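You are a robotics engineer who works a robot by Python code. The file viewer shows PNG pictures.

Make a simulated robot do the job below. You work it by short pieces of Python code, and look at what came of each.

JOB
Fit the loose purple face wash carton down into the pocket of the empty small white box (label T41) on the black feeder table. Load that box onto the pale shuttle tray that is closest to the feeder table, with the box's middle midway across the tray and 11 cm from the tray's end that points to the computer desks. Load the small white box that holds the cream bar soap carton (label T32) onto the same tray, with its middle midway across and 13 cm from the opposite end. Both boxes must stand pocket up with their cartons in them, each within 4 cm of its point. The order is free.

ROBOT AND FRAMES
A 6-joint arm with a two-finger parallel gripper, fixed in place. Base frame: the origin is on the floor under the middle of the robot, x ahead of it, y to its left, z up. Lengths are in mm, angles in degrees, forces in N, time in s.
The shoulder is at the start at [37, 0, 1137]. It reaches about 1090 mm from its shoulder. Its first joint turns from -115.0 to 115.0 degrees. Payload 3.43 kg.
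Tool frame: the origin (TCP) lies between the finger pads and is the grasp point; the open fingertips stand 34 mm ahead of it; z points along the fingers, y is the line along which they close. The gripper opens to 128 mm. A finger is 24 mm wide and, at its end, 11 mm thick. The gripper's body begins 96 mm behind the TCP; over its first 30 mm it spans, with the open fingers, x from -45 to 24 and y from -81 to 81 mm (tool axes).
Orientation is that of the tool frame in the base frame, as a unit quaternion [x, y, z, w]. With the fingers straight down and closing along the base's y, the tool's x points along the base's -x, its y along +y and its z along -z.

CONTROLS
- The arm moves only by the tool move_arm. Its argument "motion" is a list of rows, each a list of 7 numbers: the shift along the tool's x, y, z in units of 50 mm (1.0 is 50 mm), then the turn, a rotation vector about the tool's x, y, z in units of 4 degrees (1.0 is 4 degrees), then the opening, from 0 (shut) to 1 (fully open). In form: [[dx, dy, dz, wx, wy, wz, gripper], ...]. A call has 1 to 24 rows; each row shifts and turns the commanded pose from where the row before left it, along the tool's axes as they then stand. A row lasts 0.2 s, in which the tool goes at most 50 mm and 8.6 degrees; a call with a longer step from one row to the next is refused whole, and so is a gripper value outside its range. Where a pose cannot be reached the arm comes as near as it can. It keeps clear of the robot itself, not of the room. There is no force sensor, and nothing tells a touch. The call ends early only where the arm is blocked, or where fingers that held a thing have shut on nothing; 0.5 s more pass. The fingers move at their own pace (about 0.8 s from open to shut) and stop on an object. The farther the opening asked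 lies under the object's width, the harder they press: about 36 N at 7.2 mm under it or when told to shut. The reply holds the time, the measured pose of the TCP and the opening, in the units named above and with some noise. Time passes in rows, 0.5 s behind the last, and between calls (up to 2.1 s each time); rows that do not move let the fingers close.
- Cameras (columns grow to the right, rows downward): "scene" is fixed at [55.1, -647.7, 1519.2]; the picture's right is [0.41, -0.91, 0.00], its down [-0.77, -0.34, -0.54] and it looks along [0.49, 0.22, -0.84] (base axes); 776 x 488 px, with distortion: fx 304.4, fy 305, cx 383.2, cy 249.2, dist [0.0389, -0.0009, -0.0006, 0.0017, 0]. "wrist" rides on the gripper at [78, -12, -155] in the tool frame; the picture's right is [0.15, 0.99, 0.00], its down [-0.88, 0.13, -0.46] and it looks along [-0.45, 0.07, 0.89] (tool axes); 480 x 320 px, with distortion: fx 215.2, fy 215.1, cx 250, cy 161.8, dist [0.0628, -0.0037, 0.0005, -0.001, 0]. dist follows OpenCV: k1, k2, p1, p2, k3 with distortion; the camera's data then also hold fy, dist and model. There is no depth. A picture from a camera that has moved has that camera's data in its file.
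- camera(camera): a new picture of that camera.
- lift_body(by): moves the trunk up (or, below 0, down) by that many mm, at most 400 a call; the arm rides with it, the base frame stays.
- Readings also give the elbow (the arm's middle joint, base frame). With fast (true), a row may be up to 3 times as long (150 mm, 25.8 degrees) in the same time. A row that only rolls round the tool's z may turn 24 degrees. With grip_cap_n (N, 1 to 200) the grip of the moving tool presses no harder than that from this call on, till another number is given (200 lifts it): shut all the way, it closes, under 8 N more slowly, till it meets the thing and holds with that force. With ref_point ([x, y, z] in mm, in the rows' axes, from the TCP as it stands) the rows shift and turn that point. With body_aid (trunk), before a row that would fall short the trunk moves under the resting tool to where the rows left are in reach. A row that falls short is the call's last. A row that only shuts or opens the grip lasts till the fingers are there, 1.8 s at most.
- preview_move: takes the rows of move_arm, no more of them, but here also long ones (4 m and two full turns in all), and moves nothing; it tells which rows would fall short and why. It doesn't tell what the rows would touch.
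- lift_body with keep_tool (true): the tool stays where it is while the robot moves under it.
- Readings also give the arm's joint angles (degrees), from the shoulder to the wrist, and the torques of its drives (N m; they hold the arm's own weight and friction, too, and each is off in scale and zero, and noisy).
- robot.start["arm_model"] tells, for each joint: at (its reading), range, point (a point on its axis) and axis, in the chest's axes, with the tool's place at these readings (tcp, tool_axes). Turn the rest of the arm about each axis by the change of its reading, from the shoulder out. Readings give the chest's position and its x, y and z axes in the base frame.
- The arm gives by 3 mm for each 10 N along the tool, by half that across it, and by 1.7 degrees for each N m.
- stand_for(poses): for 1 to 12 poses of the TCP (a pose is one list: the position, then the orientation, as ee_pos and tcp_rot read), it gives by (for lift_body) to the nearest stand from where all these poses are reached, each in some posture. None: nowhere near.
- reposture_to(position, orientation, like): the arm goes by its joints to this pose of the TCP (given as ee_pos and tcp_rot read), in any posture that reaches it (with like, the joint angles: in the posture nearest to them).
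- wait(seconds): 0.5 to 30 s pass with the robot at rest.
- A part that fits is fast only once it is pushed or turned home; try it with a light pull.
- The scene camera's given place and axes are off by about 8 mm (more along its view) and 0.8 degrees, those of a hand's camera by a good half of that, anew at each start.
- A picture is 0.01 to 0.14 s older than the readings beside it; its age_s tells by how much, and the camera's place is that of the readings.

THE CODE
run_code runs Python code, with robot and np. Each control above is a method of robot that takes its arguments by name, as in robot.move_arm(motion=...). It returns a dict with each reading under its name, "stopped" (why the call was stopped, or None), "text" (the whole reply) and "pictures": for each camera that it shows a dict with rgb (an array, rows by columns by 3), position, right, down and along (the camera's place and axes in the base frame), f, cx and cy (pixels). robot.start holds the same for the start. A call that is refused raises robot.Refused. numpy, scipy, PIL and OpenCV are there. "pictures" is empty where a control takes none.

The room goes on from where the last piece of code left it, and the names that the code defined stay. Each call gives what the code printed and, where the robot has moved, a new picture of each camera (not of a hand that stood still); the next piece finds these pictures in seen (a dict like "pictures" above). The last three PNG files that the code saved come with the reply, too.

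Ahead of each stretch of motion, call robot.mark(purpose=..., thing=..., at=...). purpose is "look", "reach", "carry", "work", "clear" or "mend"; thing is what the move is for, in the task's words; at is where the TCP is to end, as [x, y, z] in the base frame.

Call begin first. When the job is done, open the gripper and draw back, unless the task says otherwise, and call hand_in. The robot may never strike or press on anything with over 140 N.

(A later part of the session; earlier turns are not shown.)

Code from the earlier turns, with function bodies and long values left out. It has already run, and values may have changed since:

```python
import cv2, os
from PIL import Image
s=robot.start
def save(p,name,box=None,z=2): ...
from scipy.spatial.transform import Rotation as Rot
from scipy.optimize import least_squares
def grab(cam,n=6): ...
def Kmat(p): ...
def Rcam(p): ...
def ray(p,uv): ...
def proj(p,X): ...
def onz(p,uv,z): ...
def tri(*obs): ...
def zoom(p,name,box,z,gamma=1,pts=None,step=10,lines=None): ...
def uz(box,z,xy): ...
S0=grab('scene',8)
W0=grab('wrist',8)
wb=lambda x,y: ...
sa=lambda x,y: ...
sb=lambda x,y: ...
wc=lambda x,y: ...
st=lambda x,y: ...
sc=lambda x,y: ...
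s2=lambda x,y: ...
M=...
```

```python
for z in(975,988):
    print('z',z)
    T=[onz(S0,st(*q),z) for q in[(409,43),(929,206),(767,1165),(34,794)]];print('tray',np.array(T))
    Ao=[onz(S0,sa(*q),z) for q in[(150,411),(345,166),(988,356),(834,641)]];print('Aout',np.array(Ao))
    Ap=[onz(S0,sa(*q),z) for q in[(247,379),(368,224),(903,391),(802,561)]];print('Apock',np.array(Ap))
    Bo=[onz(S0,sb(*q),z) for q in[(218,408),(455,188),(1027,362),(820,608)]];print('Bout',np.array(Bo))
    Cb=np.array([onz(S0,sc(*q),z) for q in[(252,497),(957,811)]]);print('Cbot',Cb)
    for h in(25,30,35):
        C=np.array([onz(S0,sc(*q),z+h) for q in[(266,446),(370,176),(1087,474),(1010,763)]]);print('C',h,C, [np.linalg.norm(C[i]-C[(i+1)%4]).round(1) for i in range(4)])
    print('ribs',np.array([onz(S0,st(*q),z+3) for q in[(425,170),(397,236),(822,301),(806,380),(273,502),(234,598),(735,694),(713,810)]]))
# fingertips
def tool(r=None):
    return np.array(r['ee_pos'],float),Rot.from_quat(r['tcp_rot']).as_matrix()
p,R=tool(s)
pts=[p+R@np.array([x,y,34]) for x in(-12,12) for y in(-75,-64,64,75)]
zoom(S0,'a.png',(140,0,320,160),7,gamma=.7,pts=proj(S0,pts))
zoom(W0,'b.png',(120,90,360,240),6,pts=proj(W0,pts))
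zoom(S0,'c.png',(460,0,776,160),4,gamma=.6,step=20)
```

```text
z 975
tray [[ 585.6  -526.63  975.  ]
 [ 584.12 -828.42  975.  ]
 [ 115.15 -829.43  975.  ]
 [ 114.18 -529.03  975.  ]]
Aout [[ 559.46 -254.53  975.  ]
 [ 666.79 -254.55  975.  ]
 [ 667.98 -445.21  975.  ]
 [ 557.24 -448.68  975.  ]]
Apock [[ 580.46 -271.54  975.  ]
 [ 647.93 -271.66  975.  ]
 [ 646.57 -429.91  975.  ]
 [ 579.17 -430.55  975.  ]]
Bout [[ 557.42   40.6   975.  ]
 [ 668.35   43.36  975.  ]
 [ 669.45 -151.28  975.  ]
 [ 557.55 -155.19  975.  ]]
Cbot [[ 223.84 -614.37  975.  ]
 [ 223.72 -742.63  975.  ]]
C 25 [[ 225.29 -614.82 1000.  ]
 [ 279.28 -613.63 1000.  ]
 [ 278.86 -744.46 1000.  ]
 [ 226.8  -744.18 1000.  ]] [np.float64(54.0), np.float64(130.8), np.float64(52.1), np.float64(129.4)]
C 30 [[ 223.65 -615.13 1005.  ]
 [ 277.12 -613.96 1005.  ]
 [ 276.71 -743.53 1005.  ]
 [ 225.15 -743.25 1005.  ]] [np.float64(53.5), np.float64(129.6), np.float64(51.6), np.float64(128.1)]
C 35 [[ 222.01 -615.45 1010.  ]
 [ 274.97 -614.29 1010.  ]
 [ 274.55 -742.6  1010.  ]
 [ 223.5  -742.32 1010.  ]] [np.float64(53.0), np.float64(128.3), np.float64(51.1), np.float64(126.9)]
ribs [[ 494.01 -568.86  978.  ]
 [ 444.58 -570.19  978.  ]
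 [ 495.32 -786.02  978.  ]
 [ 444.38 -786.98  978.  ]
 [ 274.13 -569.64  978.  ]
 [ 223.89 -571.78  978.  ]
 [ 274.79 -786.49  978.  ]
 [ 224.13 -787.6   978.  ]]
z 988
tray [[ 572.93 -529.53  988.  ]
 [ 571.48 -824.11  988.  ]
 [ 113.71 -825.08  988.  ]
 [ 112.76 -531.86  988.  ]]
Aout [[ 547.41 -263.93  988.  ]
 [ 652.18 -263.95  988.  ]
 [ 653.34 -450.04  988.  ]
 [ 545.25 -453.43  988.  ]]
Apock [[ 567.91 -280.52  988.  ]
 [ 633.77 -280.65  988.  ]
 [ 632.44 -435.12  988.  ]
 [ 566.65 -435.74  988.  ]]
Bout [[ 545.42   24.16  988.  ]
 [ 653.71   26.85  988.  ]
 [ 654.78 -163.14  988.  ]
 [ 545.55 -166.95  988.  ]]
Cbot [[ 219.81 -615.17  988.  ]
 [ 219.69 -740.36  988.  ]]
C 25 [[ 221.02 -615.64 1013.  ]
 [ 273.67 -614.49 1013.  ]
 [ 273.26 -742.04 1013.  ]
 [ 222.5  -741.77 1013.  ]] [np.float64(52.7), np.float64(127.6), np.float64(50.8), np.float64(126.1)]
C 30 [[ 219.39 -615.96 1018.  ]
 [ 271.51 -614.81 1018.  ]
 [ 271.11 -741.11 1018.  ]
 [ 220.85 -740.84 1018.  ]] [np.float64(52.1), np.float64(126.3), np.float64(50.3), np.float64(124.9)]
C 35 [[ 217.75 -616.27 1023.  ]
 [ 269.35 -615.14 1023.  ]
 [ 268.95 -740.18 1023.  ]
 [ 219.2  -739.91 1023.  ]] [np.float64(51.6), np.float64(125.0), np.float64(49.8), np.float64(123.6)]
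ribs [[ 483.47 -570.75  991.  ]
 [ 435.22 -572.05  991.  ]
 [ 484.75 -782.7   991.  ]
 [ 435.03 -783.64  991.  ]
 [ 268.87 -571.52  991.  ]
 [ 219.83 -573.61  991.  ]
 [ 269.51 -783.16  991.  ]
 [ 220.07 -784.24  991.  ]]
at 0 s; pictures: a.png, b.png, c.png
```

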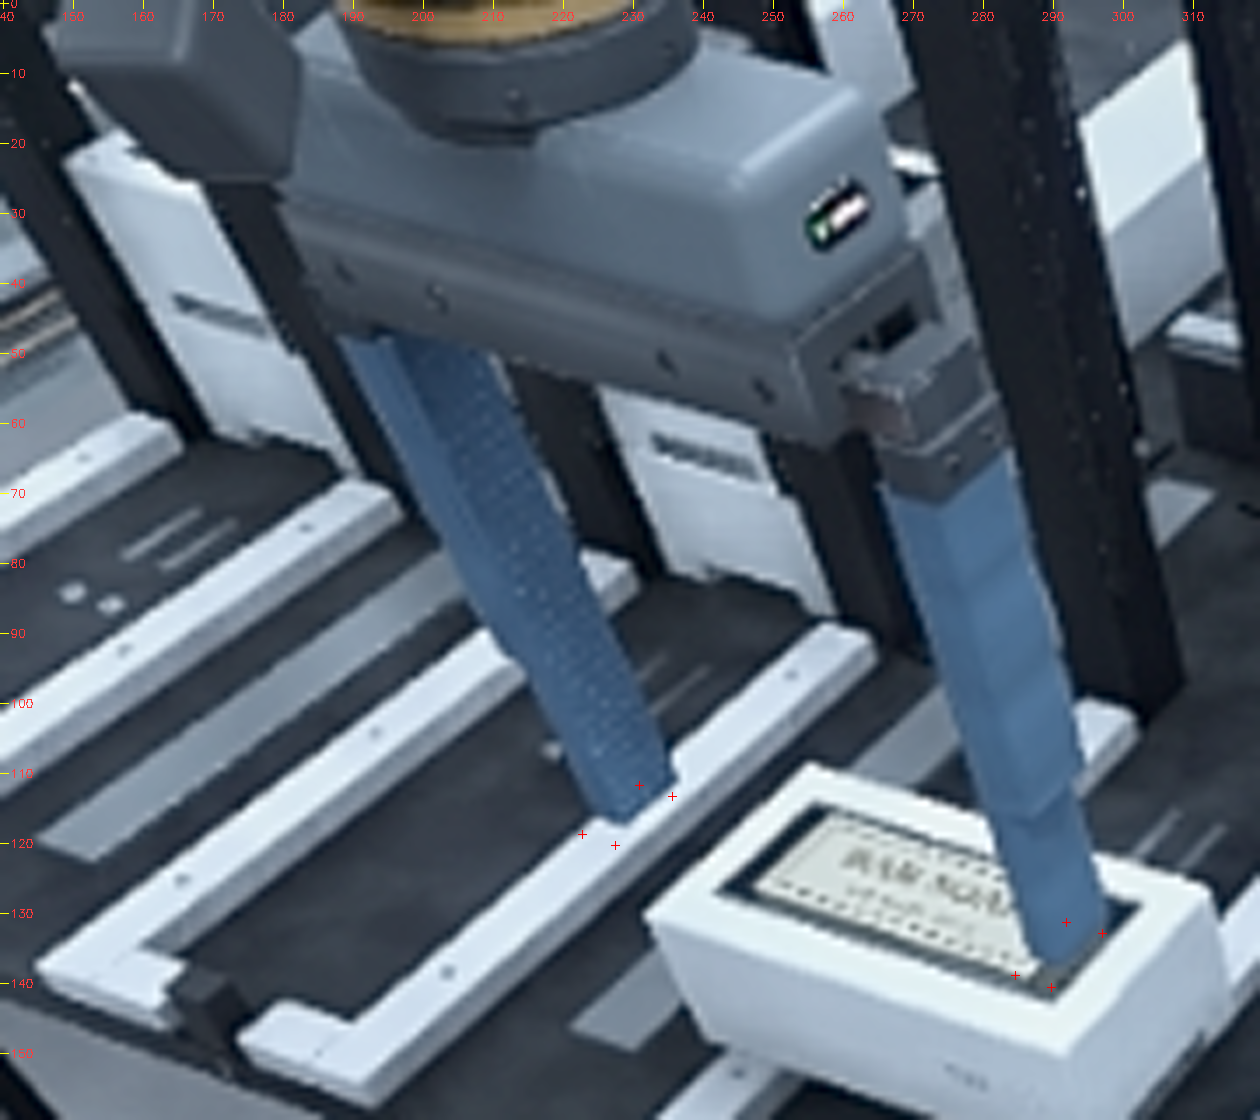

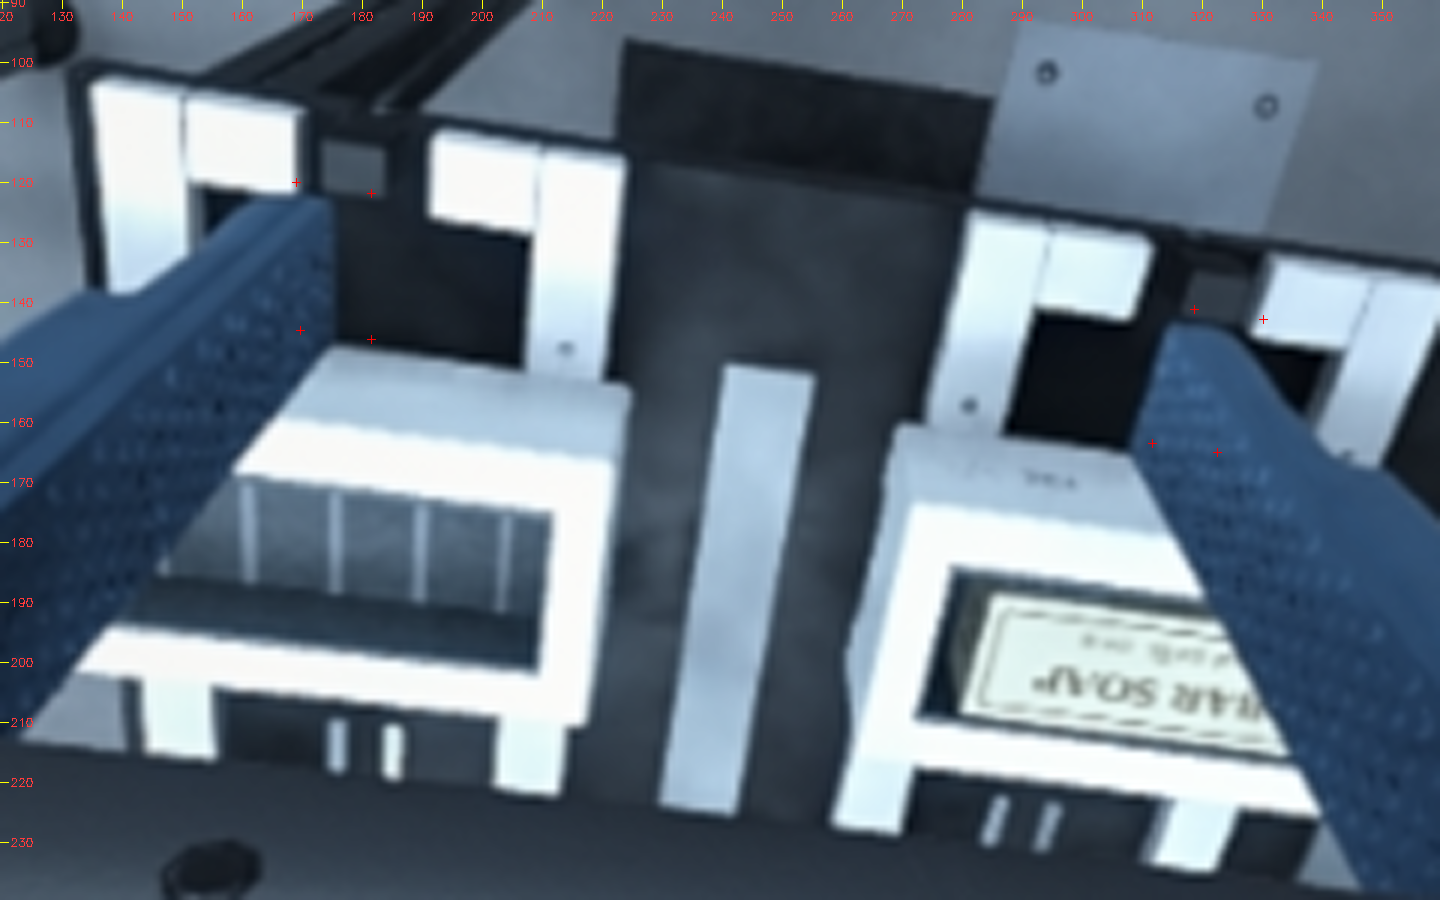

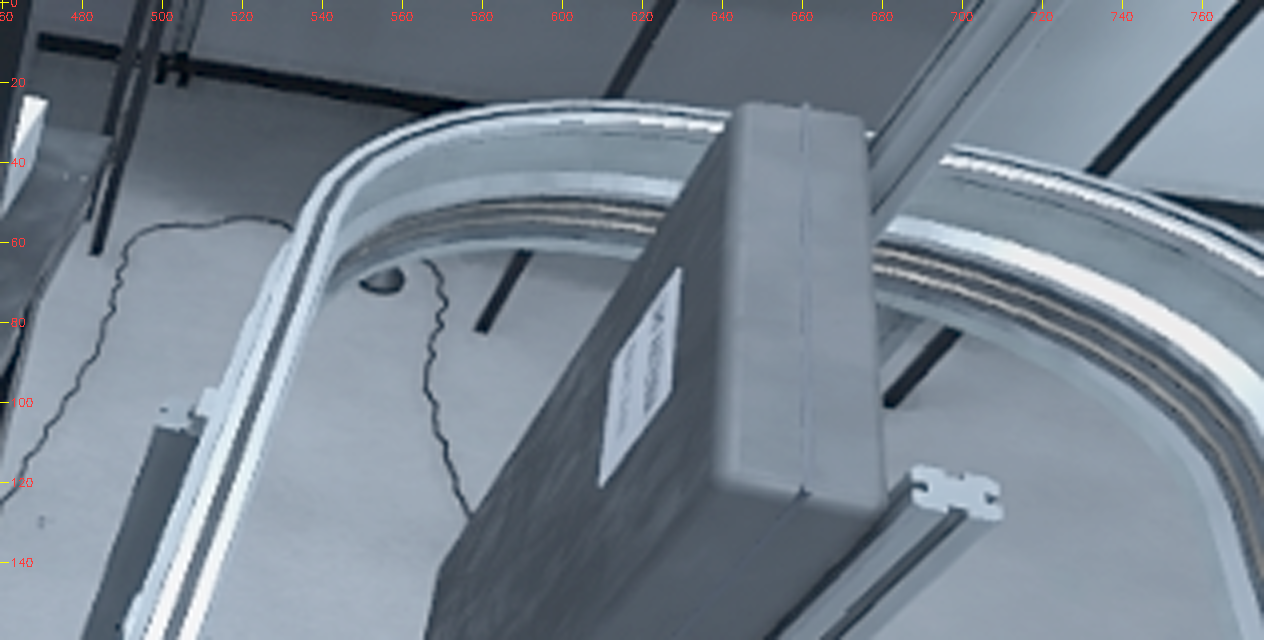

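```python
def onax(p,uv,ax,val):
    d=ray(p,uv); return p['position']+d*(val-p['position'][ax])/d[ax]
print('pocket floor',np.array([onax(S0,sa(*q),0,633) for q in[(432,341),(528,371),(628,401),(728,432),(828,463)]]))
print('box bottom',np.array([onax(S0,sa(*q),0,546.5) for q in[(183,585),(500,695),(828,803)]]))
print('posts',np.array([onz(S0,s2(*q),918) for q in[(860,278),(765,248),(685,226),(605,205)]]))
print('rail ends',np.array([onz(S0,sa(*q),928) for q in[(640,28),(1145,172)]]))
print('desk feet',np.array([onz(S0,q,0) for q in[(580,82),(682,100),(483,62),(500,20)]]))
for y in(-830,-870,-920): print('monitor',y,np.array([onax(S0,s2(*q),1,y) for q in[(1112,455),(1150,270),(1290,55),(1278,243)]]))
rs=[robot.camera(camera='wrist') for i in range(6)]
print(rs[0].keys())
print([r.get('ee_pos') for r in rs]); print([r['pictures']['wrist']['position'] for r in rs]);print([r['pictures']['wrist']['along']*100 for r in rs])
# rectified view toward +x
def rect(p,along,up,f,W,H):
    a=np.array(along,float);a/=np.linalg.norm(a);r=np.cross(a,up);r/=np.linalg.norm(r);d=np.cross(a,r)
    u,v=np.meshgrid(np.arange(W)-W/2,np.arange(H)-H/2)
    X=p['position']+1000*(a+u[...,None]/f*r+v[...,None]/f*d)
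    m=proj(p,X.reshape(-1,3)).reshape(H,W,2).astype(np.float32)
    return cv2.remap(p['rgb'],m[...,0],m[...,1],cv2.INTER_CUBIC)
im=rect(S0,[1,-.15,-.45],[0,0,1],800,1400,700); Image.fromarray((255*(im/255.)**.6).astype(np.uint8)).save('a.png')
```

```text
pocket floor [[ 633.   -297.06  955.92]
 [ 633.   -326.33  955.96]
 [ 633.   -356.36  956.4 ]
 [ 633.   -385.91  956.46]
 [ 633.   -414.99  956.49]]
box bottom [[ 546.5  -263.57  929.19]
 [ 546.5  -358.97  928.27]
 [ 546.5  -452.99  929.3 ]]
posts [[ 825.84 -456.23  918.  ]
 [ 833.4  -295.06  918.  ]
 [ 831.61 -153.18  918.  ]
 [ 826.44   -4.93  918.  ]]
rail ends [[ 815.69 -273.34  928.  ]
 [ 814.8  -440.76  928.  ]]
desk feet [[ 3227.56 -1108.33     0.  ]
 [ 3236.07 -1867.06     0.  ]
 [ 3243.84  -249.98     0.  ]
 [ 4147.72  -196.49     0.  ]]
monitor -830 [[ 589.81 -830.    964.8 ]
 [ 929.93 -830.    969.89]
 [ 919.53 -830.   1222.29]
 [ 601.25 -830.   1219.23]]
monitor -870 [[ 707.14 -870.    843.15]
 [1121.88 -870.    849.36]
 [1109.21 -870.   1157.14]
 [ 721.09 -870.   1153.41]]
monitor -920 [[ 853.79 -920.    691.09]
 [1361.82 -920.    698.7 ]
 [1346.3  -920.   1075.7 ]
 [ 870.88 -920.   1071.14]]
dict_keys(['stopped', 'text', 'taken', 'pictures'])
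[None, None, None, None, None, None]
[array([ 345.7, -238.2, 1347.1]), array([ 345.7, -238.2, 1347.1]), array([ 345.7, -238.2, 1347.1]), array([ 345.7, -238.2, 1347.1]), array([ 345.7, -238.2, 1347.1]), array([ 345.7, -238.2, 1347.1])]
[array([ 45.04,   6.75, -89.04]), array([ 45.04,   6.75, -89.04]), array([ 45.04,   6.75, -89.04]), array([ 45.04,   6.75, -89.04]), array([ 45.04,   6.75, -89.04]), array([ 45.04,   6.75, -89.04])]
at 0 s; pictures: a.png
```

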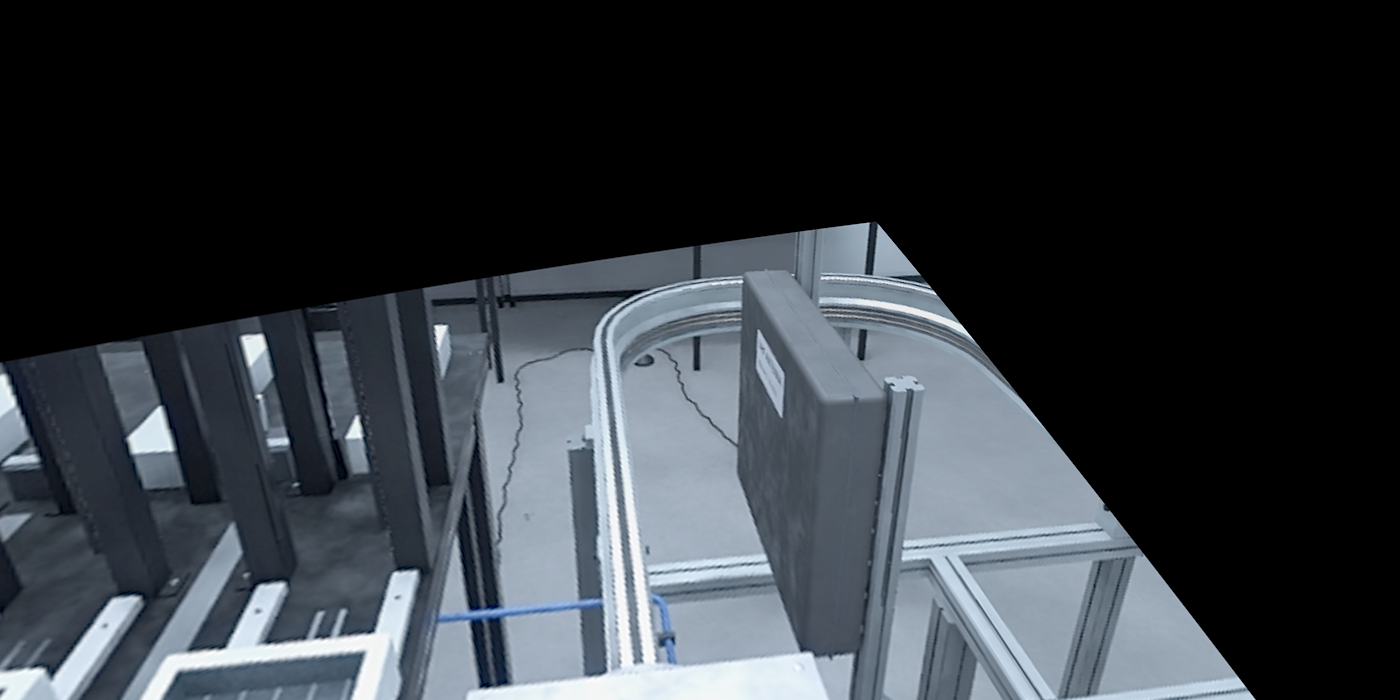

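```python
def Rdown(yaw):  # yaw 0: fingers close along base x, camera on the +y side
    return Rot.from_euler('z',yaw,degrees=True).as_matrix()@np.array([[0,1,0],[1,0,0],[0,0,-1.]]).T
cmd={'p':np.array([422.9,-226.7,1191.0]),'R':Rot.from_quat([0,1,0,0]).as_matrix(),'g':1.0}
def plan(pts,R1=None,g1=None,vmax=45,acc=16,blend=50,gspan=(0,1),rspan=(0,1),vend=None):
    P=[cmd['p']]+[np.array(q,float) for q in pts]
    D=[P[0]]
    for i in range(1,len(P)-1):
        a,b,c=P[i-1],P[i],P[i+1];la,lc=np.linalg.norm(a-b),np.linalg.norm(c-b)
        bl=blend[i-1] if np.ndim(blend) else blend
        ra=min(bl,la*(.9 if i==1 else .5));rc=min(bl,lc*(.9 if i==len(P)-2 else .5))
        u=b+(a-b)/la*ra;w=b+(c-b)/lc*rc
        D+=[(1-t)**2*u+2*t*(1-t)*b+t*t*w for t in np.linspace(0,1,20)]
    D.append(P[-1]);D=np.array(D);S=np.r_[0,np.cumsum(np.linalg.norm(np.diff(D,axis=0),axis=1))];L=S[-1]
    R0=cmd['R'];R1=R0 if R1 is None else R1;rv=Rot.from_matrix(R0.T@R1).as_rotvec();g0=cmd['g'];g1=g0 if g1 is None else g1
    dec=acc if vend is None else vend
    for n in range(1,60):
        v=np.array([min(vmax,acc*(i+1),dec*(n-i)) for i in range(n)],float)
        if v.sum()>=L and np.degrees(np.linalg.norm(rv))*v.max()/v.sum()/(rspan[1]-rspan[0])<8.3: break
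    fr=np.cumsum(v)/v.sum();rows=[];p=cmd['p'];R=R0;way=[]
    for f in fr:
        q=np.array([np.interp(f*L,S,D[:,k]) for k in range(3)])
        Rq=R0@Rot.from_rotvec(rv*np.clip((f-rspan[0])/(rspan[1]-rspan[0]),0,1)).as_matrix()
        g=g0+(g1-g0)*np.clip((f-gspan[0])/(gspan[1]-gspan[0]),0,1)
        rows.append([*map(float,R.T@(q-p)/50),*map(float,np.degrees(Rot.from_matrix(R.T@Rq).as_rotvec())/4),float(g)]);p,R=q,Rq;way.append(q)
    return rows,dict(p=p,R=R,g=g1),np.array(way)
LOG=[]
def report(r):
    LOG.append((dict(cmd),{k:v for k,v in r.items() if k!='pictures'}))
    p,R=tool(r);print('stopped',r['stopped'],'t',r['time'],'pos',p,'err',p-cmd['p'],'roterr',np.degrees(Rot.from_matrix(R@cmd['R'].T).as_rotvec()),'w',r['width'],'\n q',r['joint angles'],'tq',r['joint torques'],'chest',r['chest position'],'elbow',r['elbow'])
def go(pts,kw={},**k):
    rows,e,way=plan(pts,**k);assert len(rows)<=24,len(rows)
    r=robot.move_arm(motion=rows,**kw);cmd.update(e);report(r);return r
def grip(g,**kw):
    r=robot.move_arm(motion=[[0,0,0,0,0,0,float(g)]],**kw);cmd['g']=g;report(r);return r
q=lambda p,y=0:[*p,*map(float,Rot.from_matrix(Rdown(y)).as_quat())]
print(robot.stand_for(poses=[q([249,-678,1025]),q([605,-355,1020]),q([605,-355,985]),q([465,-678,1035]),q([605,-68,985]),q([465,-678,1120])])['text'])
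rows,e,way=plan([[262,-645,1165],[249,-678,1115]],R1=Rdown(0),g1=.68,blend=60)
print(len(rows),way);print(robot.preview_move(motion=rows)['text'])
```

```text
by: None
14 [[ 417.62 -240.43 1190.15]
 [ 407.06 -267.88 1188.44]
 [ 392.21 -306.49 1186.04]
 [ 377.36 -345.1  1183.64]
 [ 362.51 -383.7  1181.24]
 [ 347.66 -422.31 1178.84]
 [ 332.81 -460.92 1176.44]
 [ 317.96 -499.53 1174.04]
 [ 303.11 -538.13 1171.64]
 [ 288.26 -576.74 1169.24]
 [ 273.51 -615.04 1164.22]
 [ 259.99 -649.93 1146.99]
 [ 252.22 -669.83 1126.82]
 [ 249.   -678.   1115.  ]]
every row is in reach
at 0 s; pictures: scene, wrist
```

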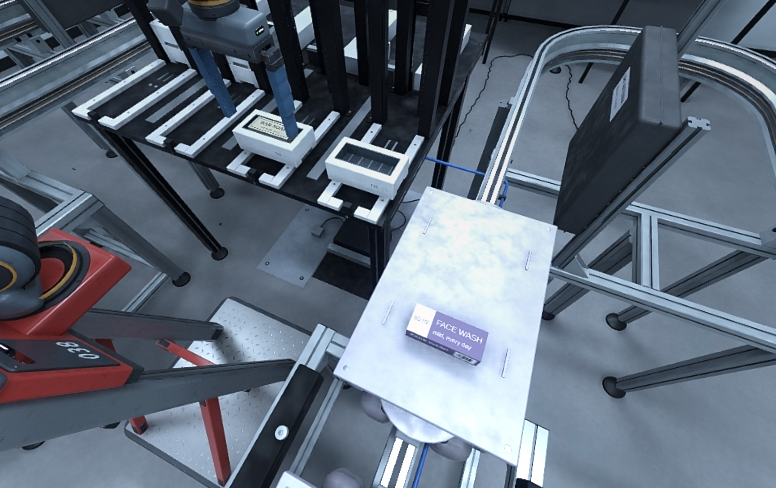

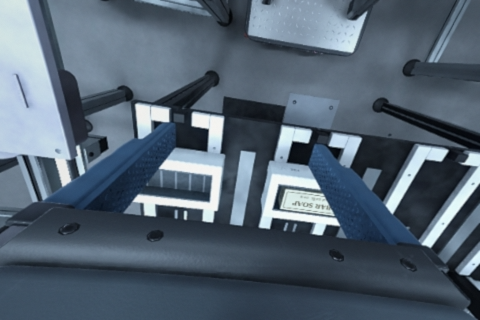

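```python
def prev(p,R):
    row=[*map(float,cmd['R'].T@(np.array(p)-cmd['p'])/50),*map(float,np.degrees(Rot.from_matrix(cmd['R'].T@R).as_rotvec())/4),float(cmd['g'])]
    return robot.preview_move(motion=[row])['text']
for p in([249,-678,1025],[605,-355,1020],[605,-355,985],[465,-678,1035],[605,-68,985],[465,-678,1120],[465,-678,1070],[450,-670,1035]):
    print(p,robot.stand_for(poses=[q(p)])['text'],'|',prev(p,Rdown(0)))
```

```text
[249, -678, 1025] by: 0.0 | every row is in reach
[605, -355, 1020] by: 0.0 | every row is in reach
[605, -355, 985] by: 0.0 | every row is in reach
[465, -678, 1035] by: None | every row is in reach
[605, -68, 985] by: 0.0 | every row is in reach
[465, -678, 1120] by: None | every row is in reach
[465, -678, 1070] by: None | every row is in reach
[450, -670, 1035] by: 0.0 | every row is in reach
at 0 s; pictures: scene, wrist
```

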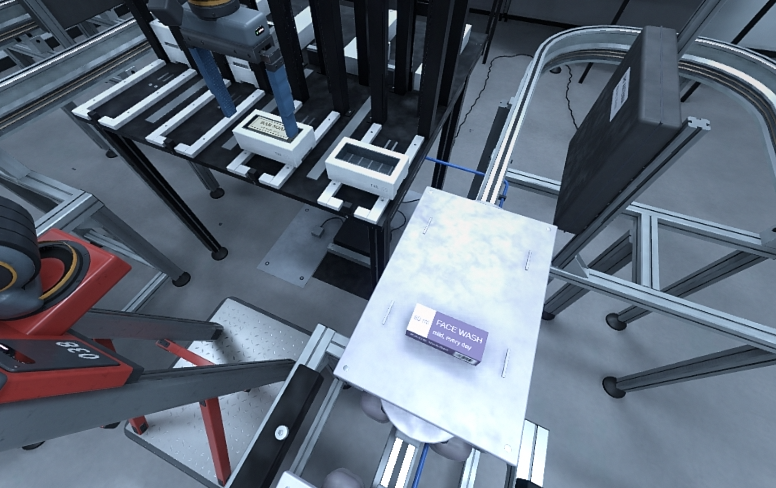

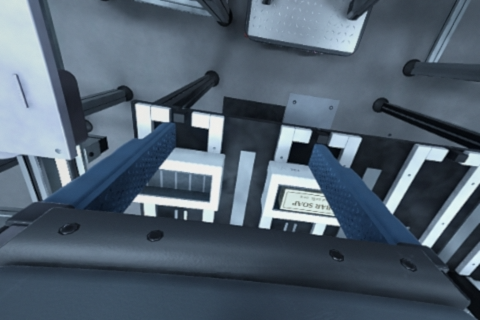

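```python
robot.mark(purpose='reach',thing='purple face wash carton',at=[249,-678,1115])
r=go([[262,-645,1165],[249,-678,1115]],R1=Rdown(0),g1=.68,blend=60)
S1=grab('scene',6);W1=grab('wrist',6);r1=r
print(W1['position'])
zoom(W1,'a.png',(0,0,480,320),3,gamma=1.3,step=20)
zoom(S1,'b.png',(250,100,620,480),3,step=20)
```

```text
stopped None t 3.3 pos [ 249.4 -678.8 1113.3] err [ 0.4 -0.8 -1.7] roterr [ 0.16  0.   -0.  ] w 88.0 
 q [72.6, 38.8, 0.0, 66.7, 0.0, 74.6, 17.3] tq [0.62, -28.28, 0.17, -14.36, -0.1, -0.01, -0.01] chest [35.8, 0.1, 1137.0] elbow [123.8, -285.5, 1437.3]
[ 237.3 -600.  1270.1]
at 3 s; pictures: scene, wrist, a.png, b.png
```

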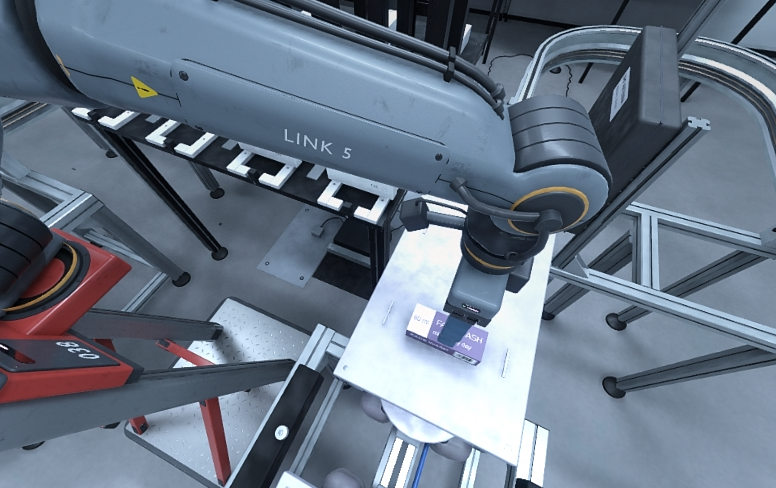

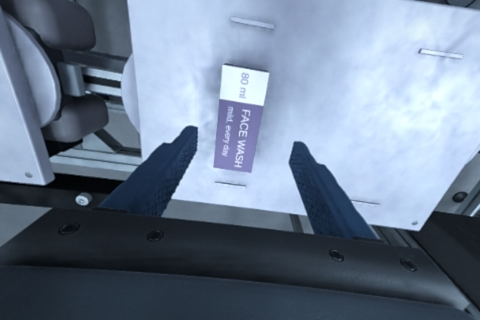

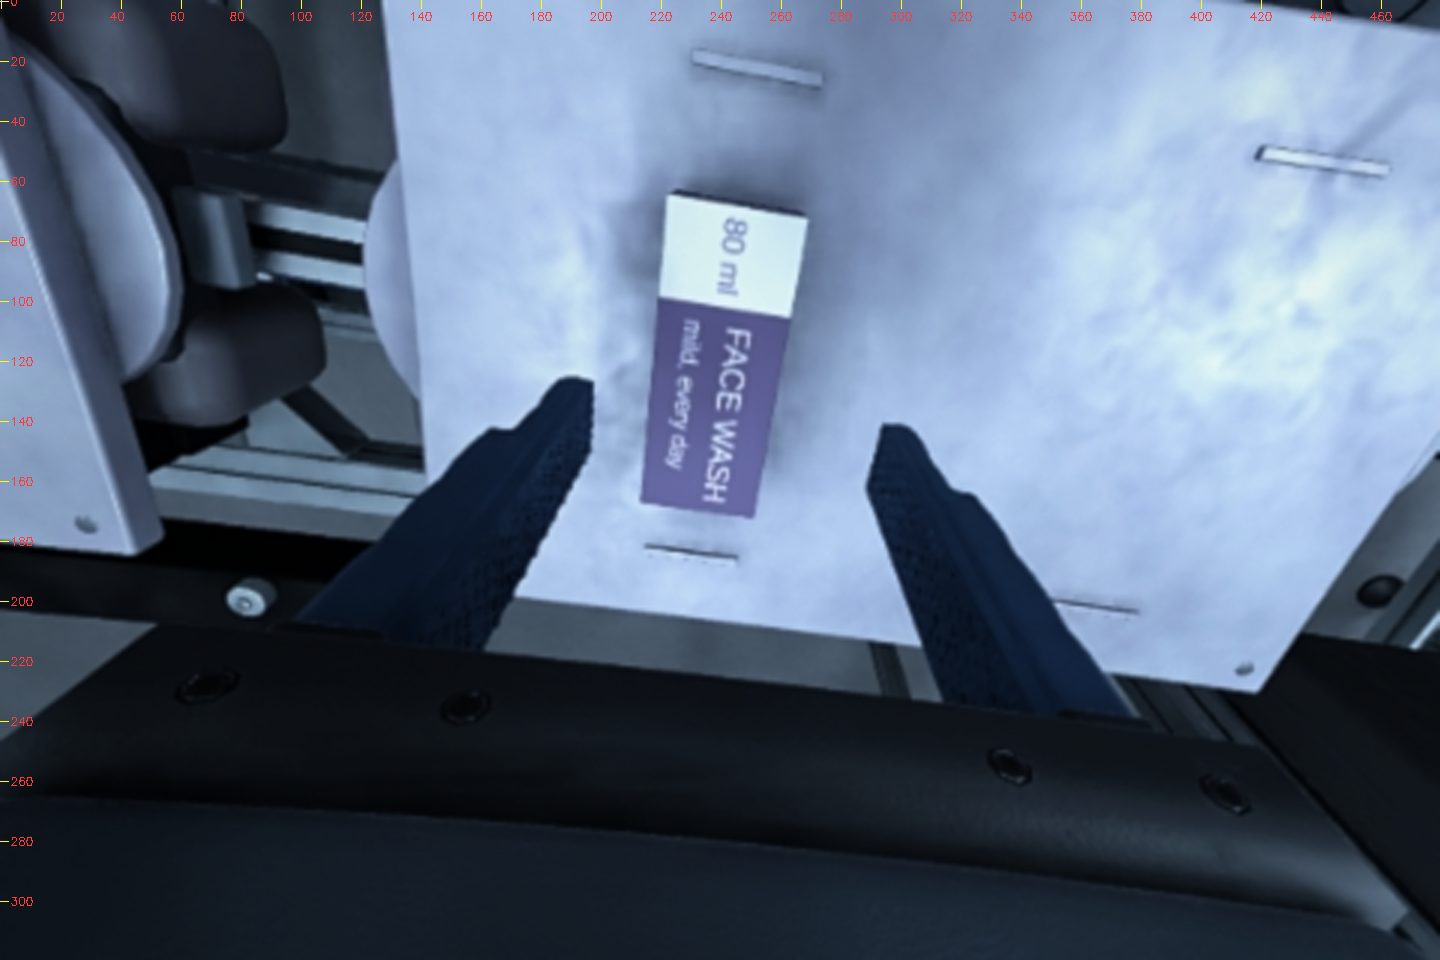

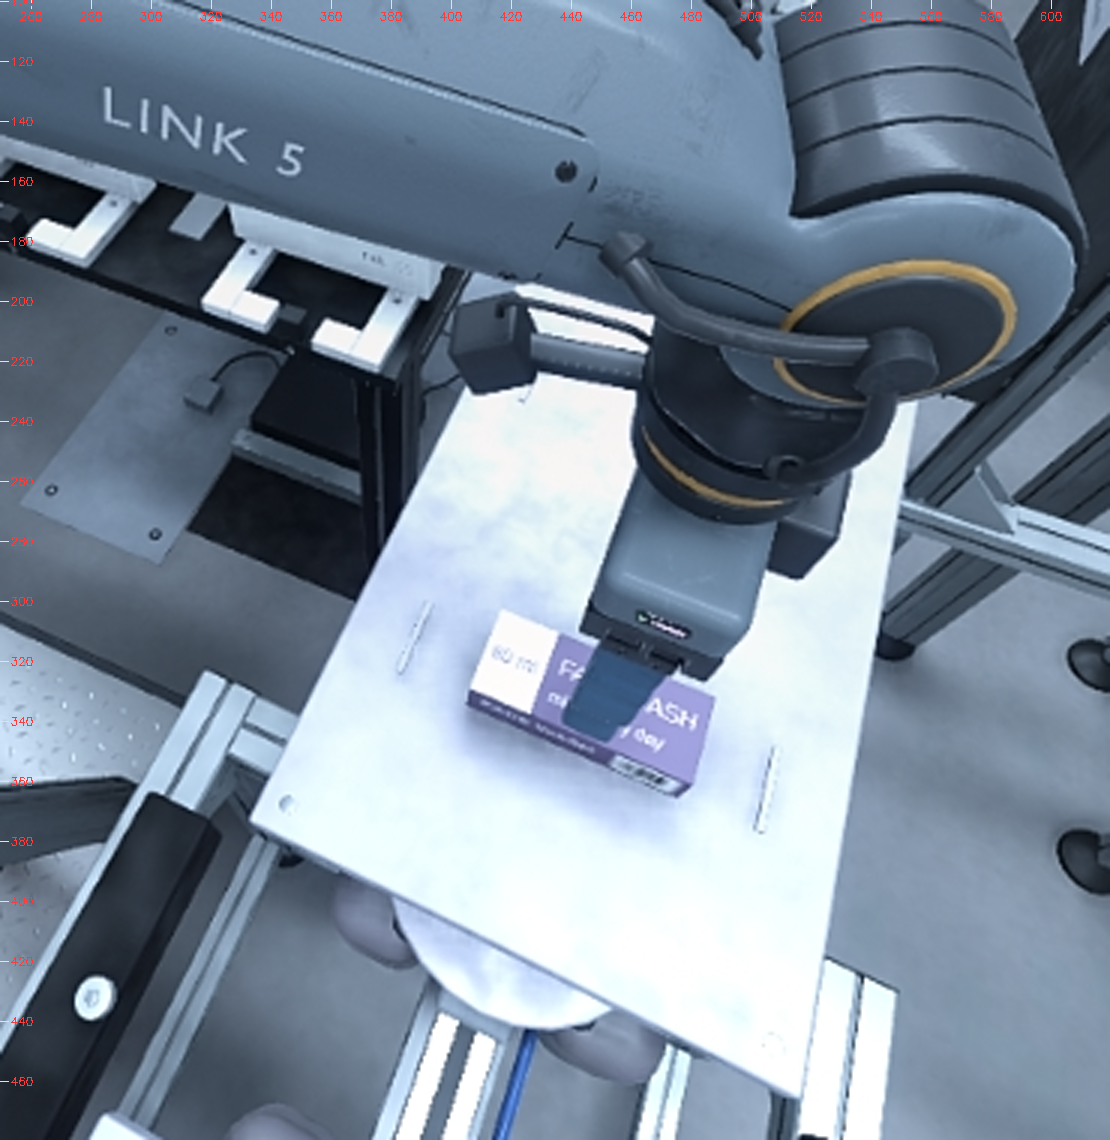

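```python
zoom(W1,'a.png',(170,5,320,195),7,gamma=1.0)
zoom(W1,'b.png',(340,30,480,240),6,gamma=1.5)
zoom(S0,'c.png',(410,175,570,285),9,gamma=2.5)
```

```text
at 3 s; pictures: a.png, b.png, c.png
```

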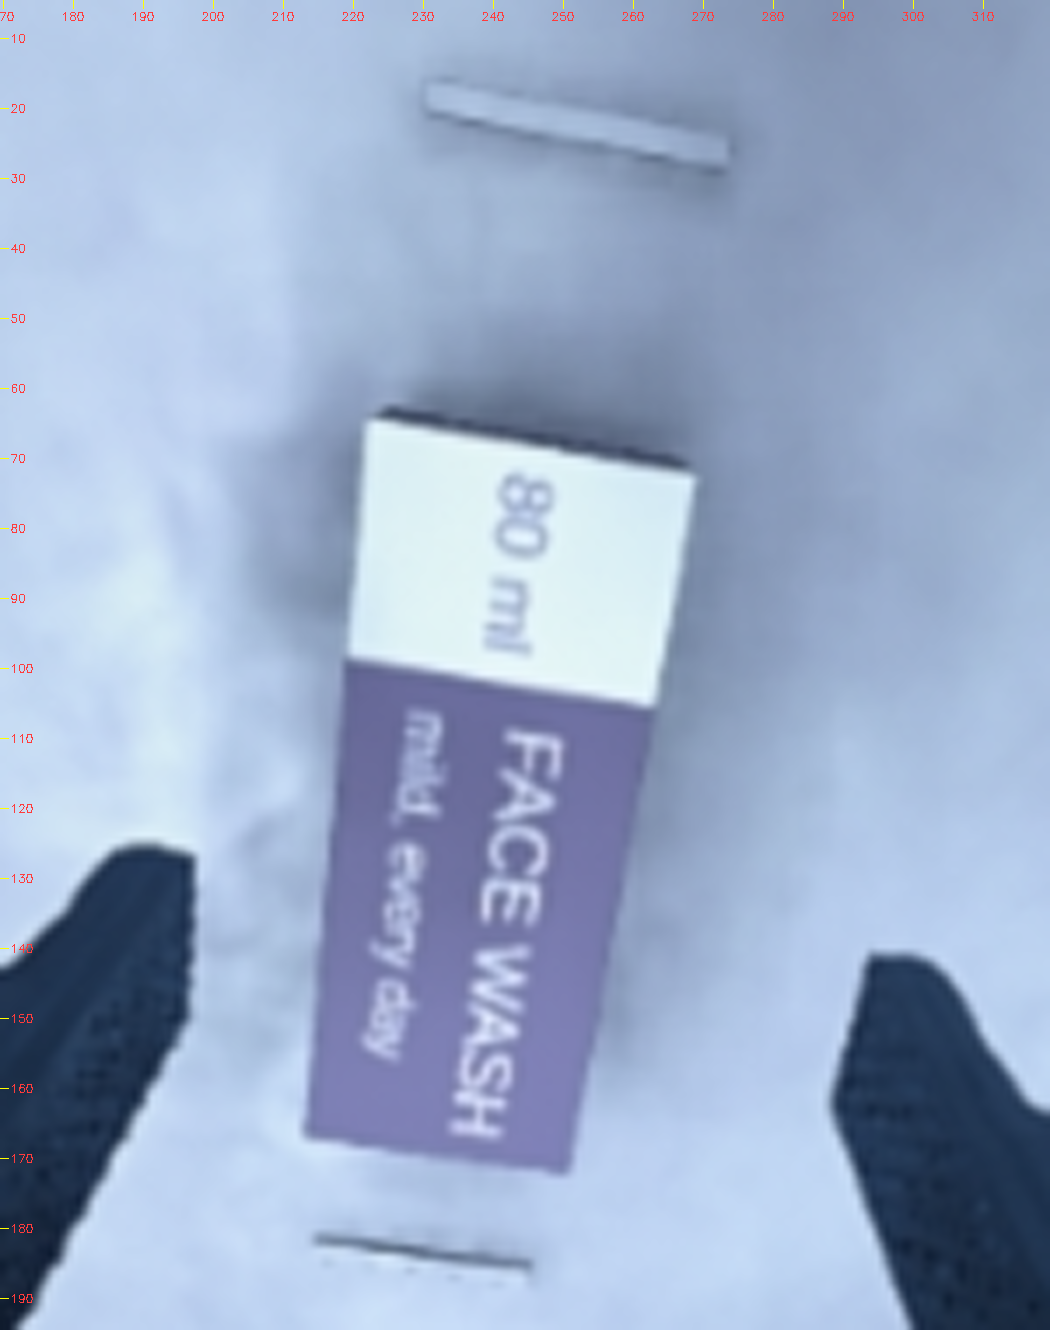

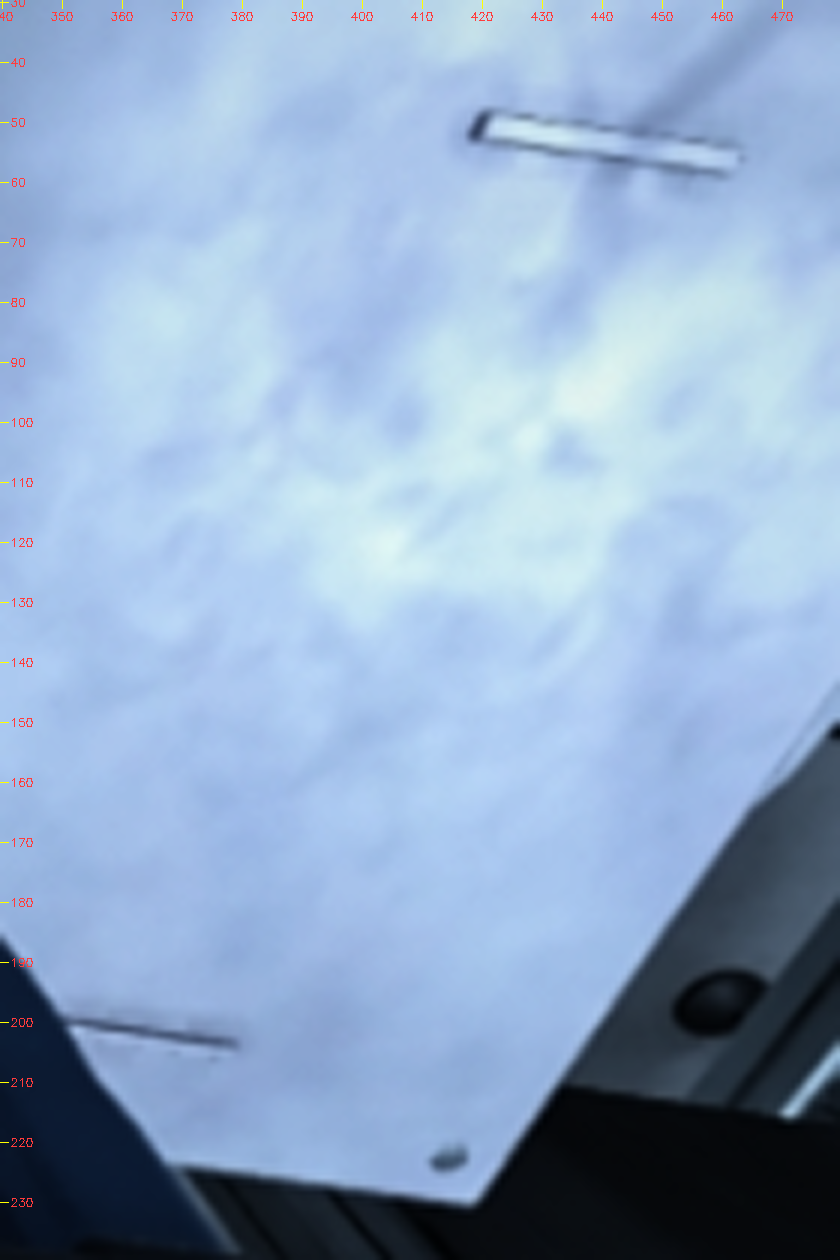

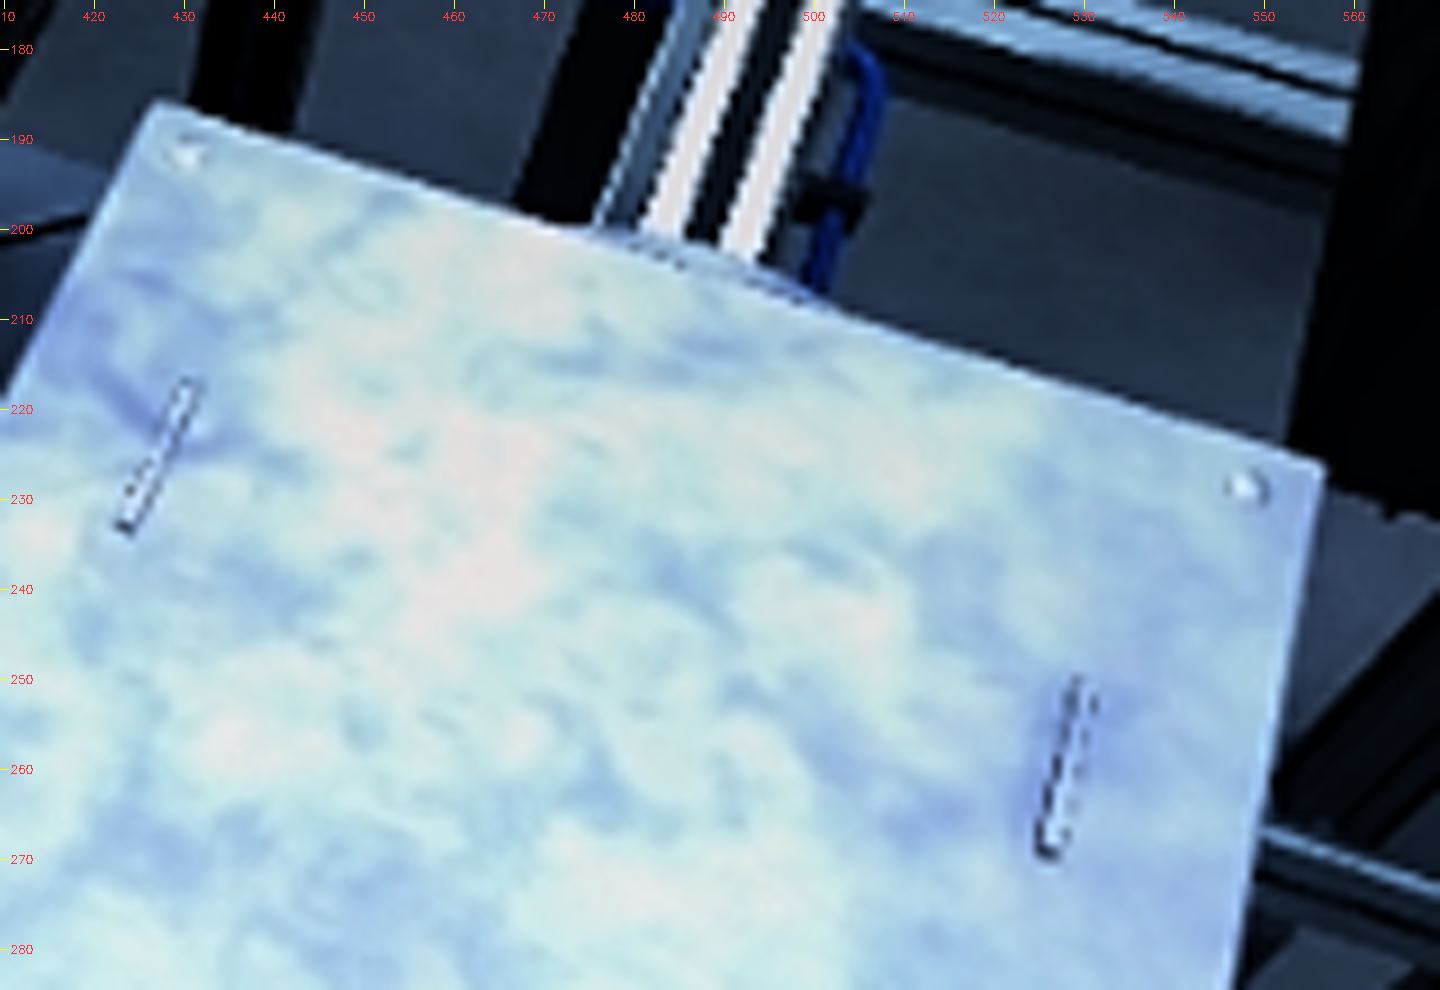

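```python
w1a=lambda x,y:uz((170,5),7,(x,y)); w1b=lambda x,y:uz((340,30),6,(x,y)); sd=lambda x,y:uz((410,175),9,(x,y)); w3=lambda x,y:uz((0,0),3,(x,y)); sg=lambda x,y:uz((140,0),7,(x,y))
VIEWS={'W0':(W0,s),'W1':(W1,r1)}
OBS=[]  # (point, view, uv, sigma)
for k,(w,s_) in M.items():
    OBS+=[(k,'W0',w,.5),(k,'S',s_,.5)]
def add(k,sig=.4,**o):
    for v,uv in o.items(): OBS.append((k,v,uv,sig))
add('C_mp',W1=w1a(365,418),S=sc(266,446));add('C_pp',W1=w1a(697,475),S=sc(370,176));add('C_pm',W1=w1a(569,1175),S=sc(1087,474));add('C_mm',W1=w1a(303,1136),S=sc(1010,763))
add('C_m1',W1=w1a(347,656),S=sc(470,531));add('C_p1',W1=w1a(656,708),S=sc(566,258))
add('Cb_mp',.6,W1=w1a(383,405),S=sc(252,497))
add('r1m',.6,W1=w1a(426,95),S=sc(33,394));add('r1p',.6,W1=w1a(729,153),S=sc(133,156))
add('r2m',.6,W1=w1a(313,1250),S=sc(1235,922));add('r2p',.6,W1=w1a(532,1277),S=sc(1293,638))
add('r3m',.6,W1=w1b(487,126),S=sd(126,524),W0=wc(116,194));add('r3p',.6,W1=w1b(739,161),S=sd(194,380),W0=wc(203,463))
add('r4p',.7,W1=w1b(238,1053),S=sd(1087,678))
add('hole2',W1=w1b(449,1159),S=sd(1247,486));add('tcorner2',W1=w1b(474,1208),S=sd(1328,464))
# tool-fixed points
TOBS=[('g1','W',w3(208,686),.5),('g2','W',w3(466,706),.5),('g3','W',w3(1010,766),.5),('g4','W',w3(1225,793),.5),
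('g1','W0',sg(763,392),.5),('g2','W0',sg(668,360),.5),('g3','W0',sg(437,297),.5),('g4','W0',sg(345,270),.5)]
# fingertip inner corners: (sx,sy,width,view,uv)
FOBS=[(1,-1,87.6,'W',w1a(196,856)),(-1,-1,87.6,'W',w1a(189,1018)),(1,1,87.6,'W',w1a(869,954)),(-1,1,87.6,'W',w1a(831,1104)),
(1,-1,128,'W',wb(332,201)),(-1,-1,128,'W',wb(334,343)),(1,1,128,'W',wb(1168,324)),(-1,1,128,'W',wb(1130,452)),
(1,1,128,'W0',sg(625,826)),(-1,1,128,'W0',sg(678,782))]
Rw_nom=tool(s)[1].T@Rcam(W0); pw_nom=np.array([78,-12,-155.])
PLANES={'boxtop':['A_p_mp','A_p_pp','A_o_mp','A_o_pp','B_p_mm','B_p_pm','B_o_mm'],'ctop':['C_mp','C_pp','C_pm','C_mm','C_m1','C_p1'],'rib':['r1m','r1p','r2m','r2p','r3m','r3p','r4p'],'tray':['hole','hole2','tcorner','tcorner2','Cb_mp']}
def meas_pose(v):
    W,r=VIEWS[v];p,R=tool(r);R2=Rcam(W)@Rw_nom.T;p2=W['position']-R2@pw_nom
    return (p+p2)/2,Rot.from_matrix([R,R2]).mean().as_matrix()
def mk(p,pos,R):
    d=dict(p);d['position']=pos;d['right'],d['down'],d['along']=R.T;return d
rv=lambda a:Rot.from_rotvec(np.radians(a)).as_matrix()
def BA(floor=True,verbose=True):
    global CAM,PT,XC
    names=sorted({o[0] for o in OBS});vs=list(VIEWS);tn=sorted({o[0] for o in TOBS})
    nom={'S':S0,**{v:VIEWS[v][0] for v in vs}};mp={v:meas_pose(v) for v in vs}
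    X0=[tri(*[(nom[o[1]],o[2]) for o in OBS if o[0]==n])[0] for n in names]
    T0=[[24,y,-105] for y in(-50,-30,30,50)]
    x0=np.r_[np.zeros(15+6*len(vs)),np.ravel(T0),np.ravel(X0)];i0=15+6*len(vs)
    def unpack(x):
        cams={'S':mk(S0,S0['position']+Rcam(S0)@x[:3],Rcam(S0)@rv(x[3:6]))}
        pw=pw_nom+Rw_nom@x[6:9];Rw=Rw_nom@rv(x[9:12]);cams['W']=mk(W0,pw,Rw);tp={}
        for i,v in enumerate(vs):
            e=x[15+6*i:21+6*i];p=mp[v][0]+e[:3];R=rv(e[3:])@mp[v][1];tp[v]=(p,R);cams[v]=mk(VIEWS[v][0],p+R@pw,R@Rw)
        return cams,tp,dict(zip(tn,x[i0:i0+12].reshape(-1,3))),dict(zip(names,x[i0+12:].reshape(-1,3)))
    byv={v:[o for o in OBS if o[1]==v] for v in nom}
    def res(x):
        cams,tp,T,X=unpack(x);o=[x[:3]/[5,5,8],x[3:6]/.5,x[6:9]/[3,3,4.5],x[9:12]/.3,x[12:15]/[1,.7,1.0]]
        o.append((x[15:i0].reshape(-1,6)/[.5,.5,.5,.06,.06,.06]).ravel())
        for v,L in byv.items():
            if L:o.append(((proj(cams[v],[X[a[0]] for a in L])-[a[2] for a in L])/np.array([a[3] for a in L])[:,None]).ravel())
        def tproj(t,v): return proj(cams['W'],t)[0] if v=='W' else proj(cams['S'],tp[v][0]+tp[v][1]@t)[0]
        for n,v,uv,sg_ in TOBS:o.append((tproj(T[n],v)-uv)/sg_)
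        for sx,sy,w,v,uv in FOBS:o.append((tproj(np.array([sx*(12+x[12]),sy*(w/2+x[13]),34+x[14]]),v)-uv)/.6)
        o.append([(T['g1'][1]+T['g4'][1])/1,(T['g2'][1]+T['g3'][1])/1]+[(T[a][k]-T[b][k])/.2 for a,b in(('g1','g4'),('g2','g3')) for k in(0,2)])
        for k,L in PLANES.items():
            z=np.array([X[n][2] for n in L if n in X]);o.append((z-z.mean())/.6)
        if floor:o.append([(X[n][2]-8)/6 for n in('bolt1','bolt2')])
        return np.concatenate(o)
    sol=least_squares(res,x0,loss='soft_l1',f_scale=2);x=sol.x;CAM,tp,T,PT=unpack(x);XC=x
    sd_=np.sqrt(np.diag(np.linalg.inv(sol.jac.T@sol.jac)))
    print('cost',sol.cost,len(sol.fun)-len(x),'max',np.abs(sol.fun).max());print('scene',x[:6],sd_[:6]);print('wrist',x[6:12],sd_[6:12]);print('finger',x[12:15]);print(x[15:i0].reshape(-1,6))
    if verbose:
        print(T)
        for i,n in enumerate(names):print(n,PT[n],sd_[i0+12+3*i:i0+15+3*i])
    print({k:np.mean([PT[n][2] for n in L if n in PT]).round(1) for k,L in PLANES.items()})
BA(False,False);print(PT['bolt1'],PT['bolt2']);BA()
```

```text
cost 13.813534564973198 93 max 1.3207079043093153
scene [-5.65  2.84 -7.76 -0.3   0.38  0.07] [1.67 2.1  1.57 0.17 0.16 0.09]
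wrist [ 3.96 -0.06 -0.23  0.03  0.34 -0.27] [0.37 0.78 1.36 0.18 0.1  0.08]
finger [-0.48  0.84  0.04]
[[ 0.09 -0.09  0.01  0.   -0.01 -0.01]
 [-0.03  0.06 -0.02  0.01  0.01  0.03]]
{'boxtop': np.float64(975.0), 'ctop': np.float64(1011.2), 'rib': np.float64(981.5), 'tray': np.float64(979.7)}
[573.67  79.33   1.77] [572.92 305.62   9.36]
cost 13.875120057011074 95 max 1.3226080161776943
scene [-5.54  2.9  -7.69 -0.3   0.36  0.07] [1.42 2.02 1.46 0.16 0.13 0.08]
wrist [ 3.97 -0.02 -0.23  0.04  0.34 -0.27] [0.37 0.73 1.35 0.16 0.1  0.08]
finger [-0.48  0.84  0.03]
[[ 0.09 -0.1   0.01  0.   -0.01 -0.01]
 [-0.03  0.07 -0.02  0.01  0.01  0.03]]
{'g1': array([  23.8,  -53.1, -105. ]), 'g2': array([  23.73,  -29.13, -104.92]), 'g3': array([  23.7 ,   29.36, -104.96]), 'g4': array([  23.83,   53.32, -104.97])}
A_o_mp [ 551.12 -257.13  975.18] [1.6  1.07 2.08]
A_o_pp [ 660.05 -256.93  975.08] [2.09 1.22 2.1 ]
A_p_mp [ 572.54 -274.91  975.25] [1.66 1.06 2.08]
A_p_pp [ 639.93 -275.22  975.21] [1.98 1.15 2.09]
B_o_mm [ 551.45 -157.45  975.1 ] [1.65 1.25 2.1 ]
B_p_mm [ 573.56 -139.19  975.25] [1.75 1.33 2.1 ]
B_p_pm [ 639.35 -138.68  975.26] [2.06 1.42 2.11]
C_m1 [ 214.07 -652.98 1011.15] [0.66 0.88 2.2 ]
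C_mm [ 214.08 -744.49 1011.36] [0.76 1.24 2.17]
C_mp [ 213.75 -616.88 1011.15] [0.63 0.76 2.2 ]
C_p1 [ 266.4  -653.03 1011.25] [0.69 0.89 2.21]
C_pm [ 266.07 -745.2  1011.23] [0.77 1.27 2.18]
C_pp [ 266.26 -616.53 1011.35] [0.67 0.77 2.22]
Cb_mp [ 213.6  -616.36  979.83] [0.8  0.89 2.12]
bolt1 [572.19  77.46   7.36] [4.28 3.48 5.72]
bolt2 [573.11 306.25   8.35] [4.41 4.26 5.78]
hole [ 558.67 -545.44  979.89] [1.51 1.25 2.06]
hole2 [ 558.61 -816.04  979.89] [1.86 1.65 2.13]
r1m [ 215.85 -572.38  981.47] [0.8  0.79 1.96]
r1p [ 264.79 -572.05  981.59] [0.78 0.8  1.96]
r2m [ 215.03 -789.98  981.56] [0.99 1.37 1.95]
r2p [ 264.88 -789.69  981.59] [1.01 1.41 1.95]
r3m [ 436.49 -572.14  981.62] [0.99 0.86 1.87]
r3p [ 485.57 -572.43  981.75] [1.14 0.92 1.88]
r4p [ 485.85 -789.81  981.6 ] [1.66 1.65 1.96]
railin1 [ 498.16 -332.11  913.56] [1.67 1.02 2.88]
railin2 [ 497.95 -376.68  912.54] [1.64 1.04 2.83]
railin3 [500.89 -79.22 908.36] [2.23 2.25 3.97]
scrA [ 539.98 -282.06  914.9 ] [2.   1.13 3.13]
scrB [ 540.38 -132.69  914.88] [2.39 1.87 3.76]
strip1 [ 541.95 -224.12  904.32] [2.23 1.36 3.51]
strip2 [ 541.43 -189.78  903.79] [2.26 1.51 3.57]
tcorner [ 574.57 -529.77  979.48] [1.6  1.28 2.08]
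tcorner2 [ 573.83 -832.36  979.81] [1.94 1.72 2.13]
{'boxtop': np.float64(975.2), 'ctop': np.float64(1011.2), 'rib': np.float64(981.6), 'tray': np.float64(979.8)}
at 3 s; pictures: none, as the robot has not moved
```

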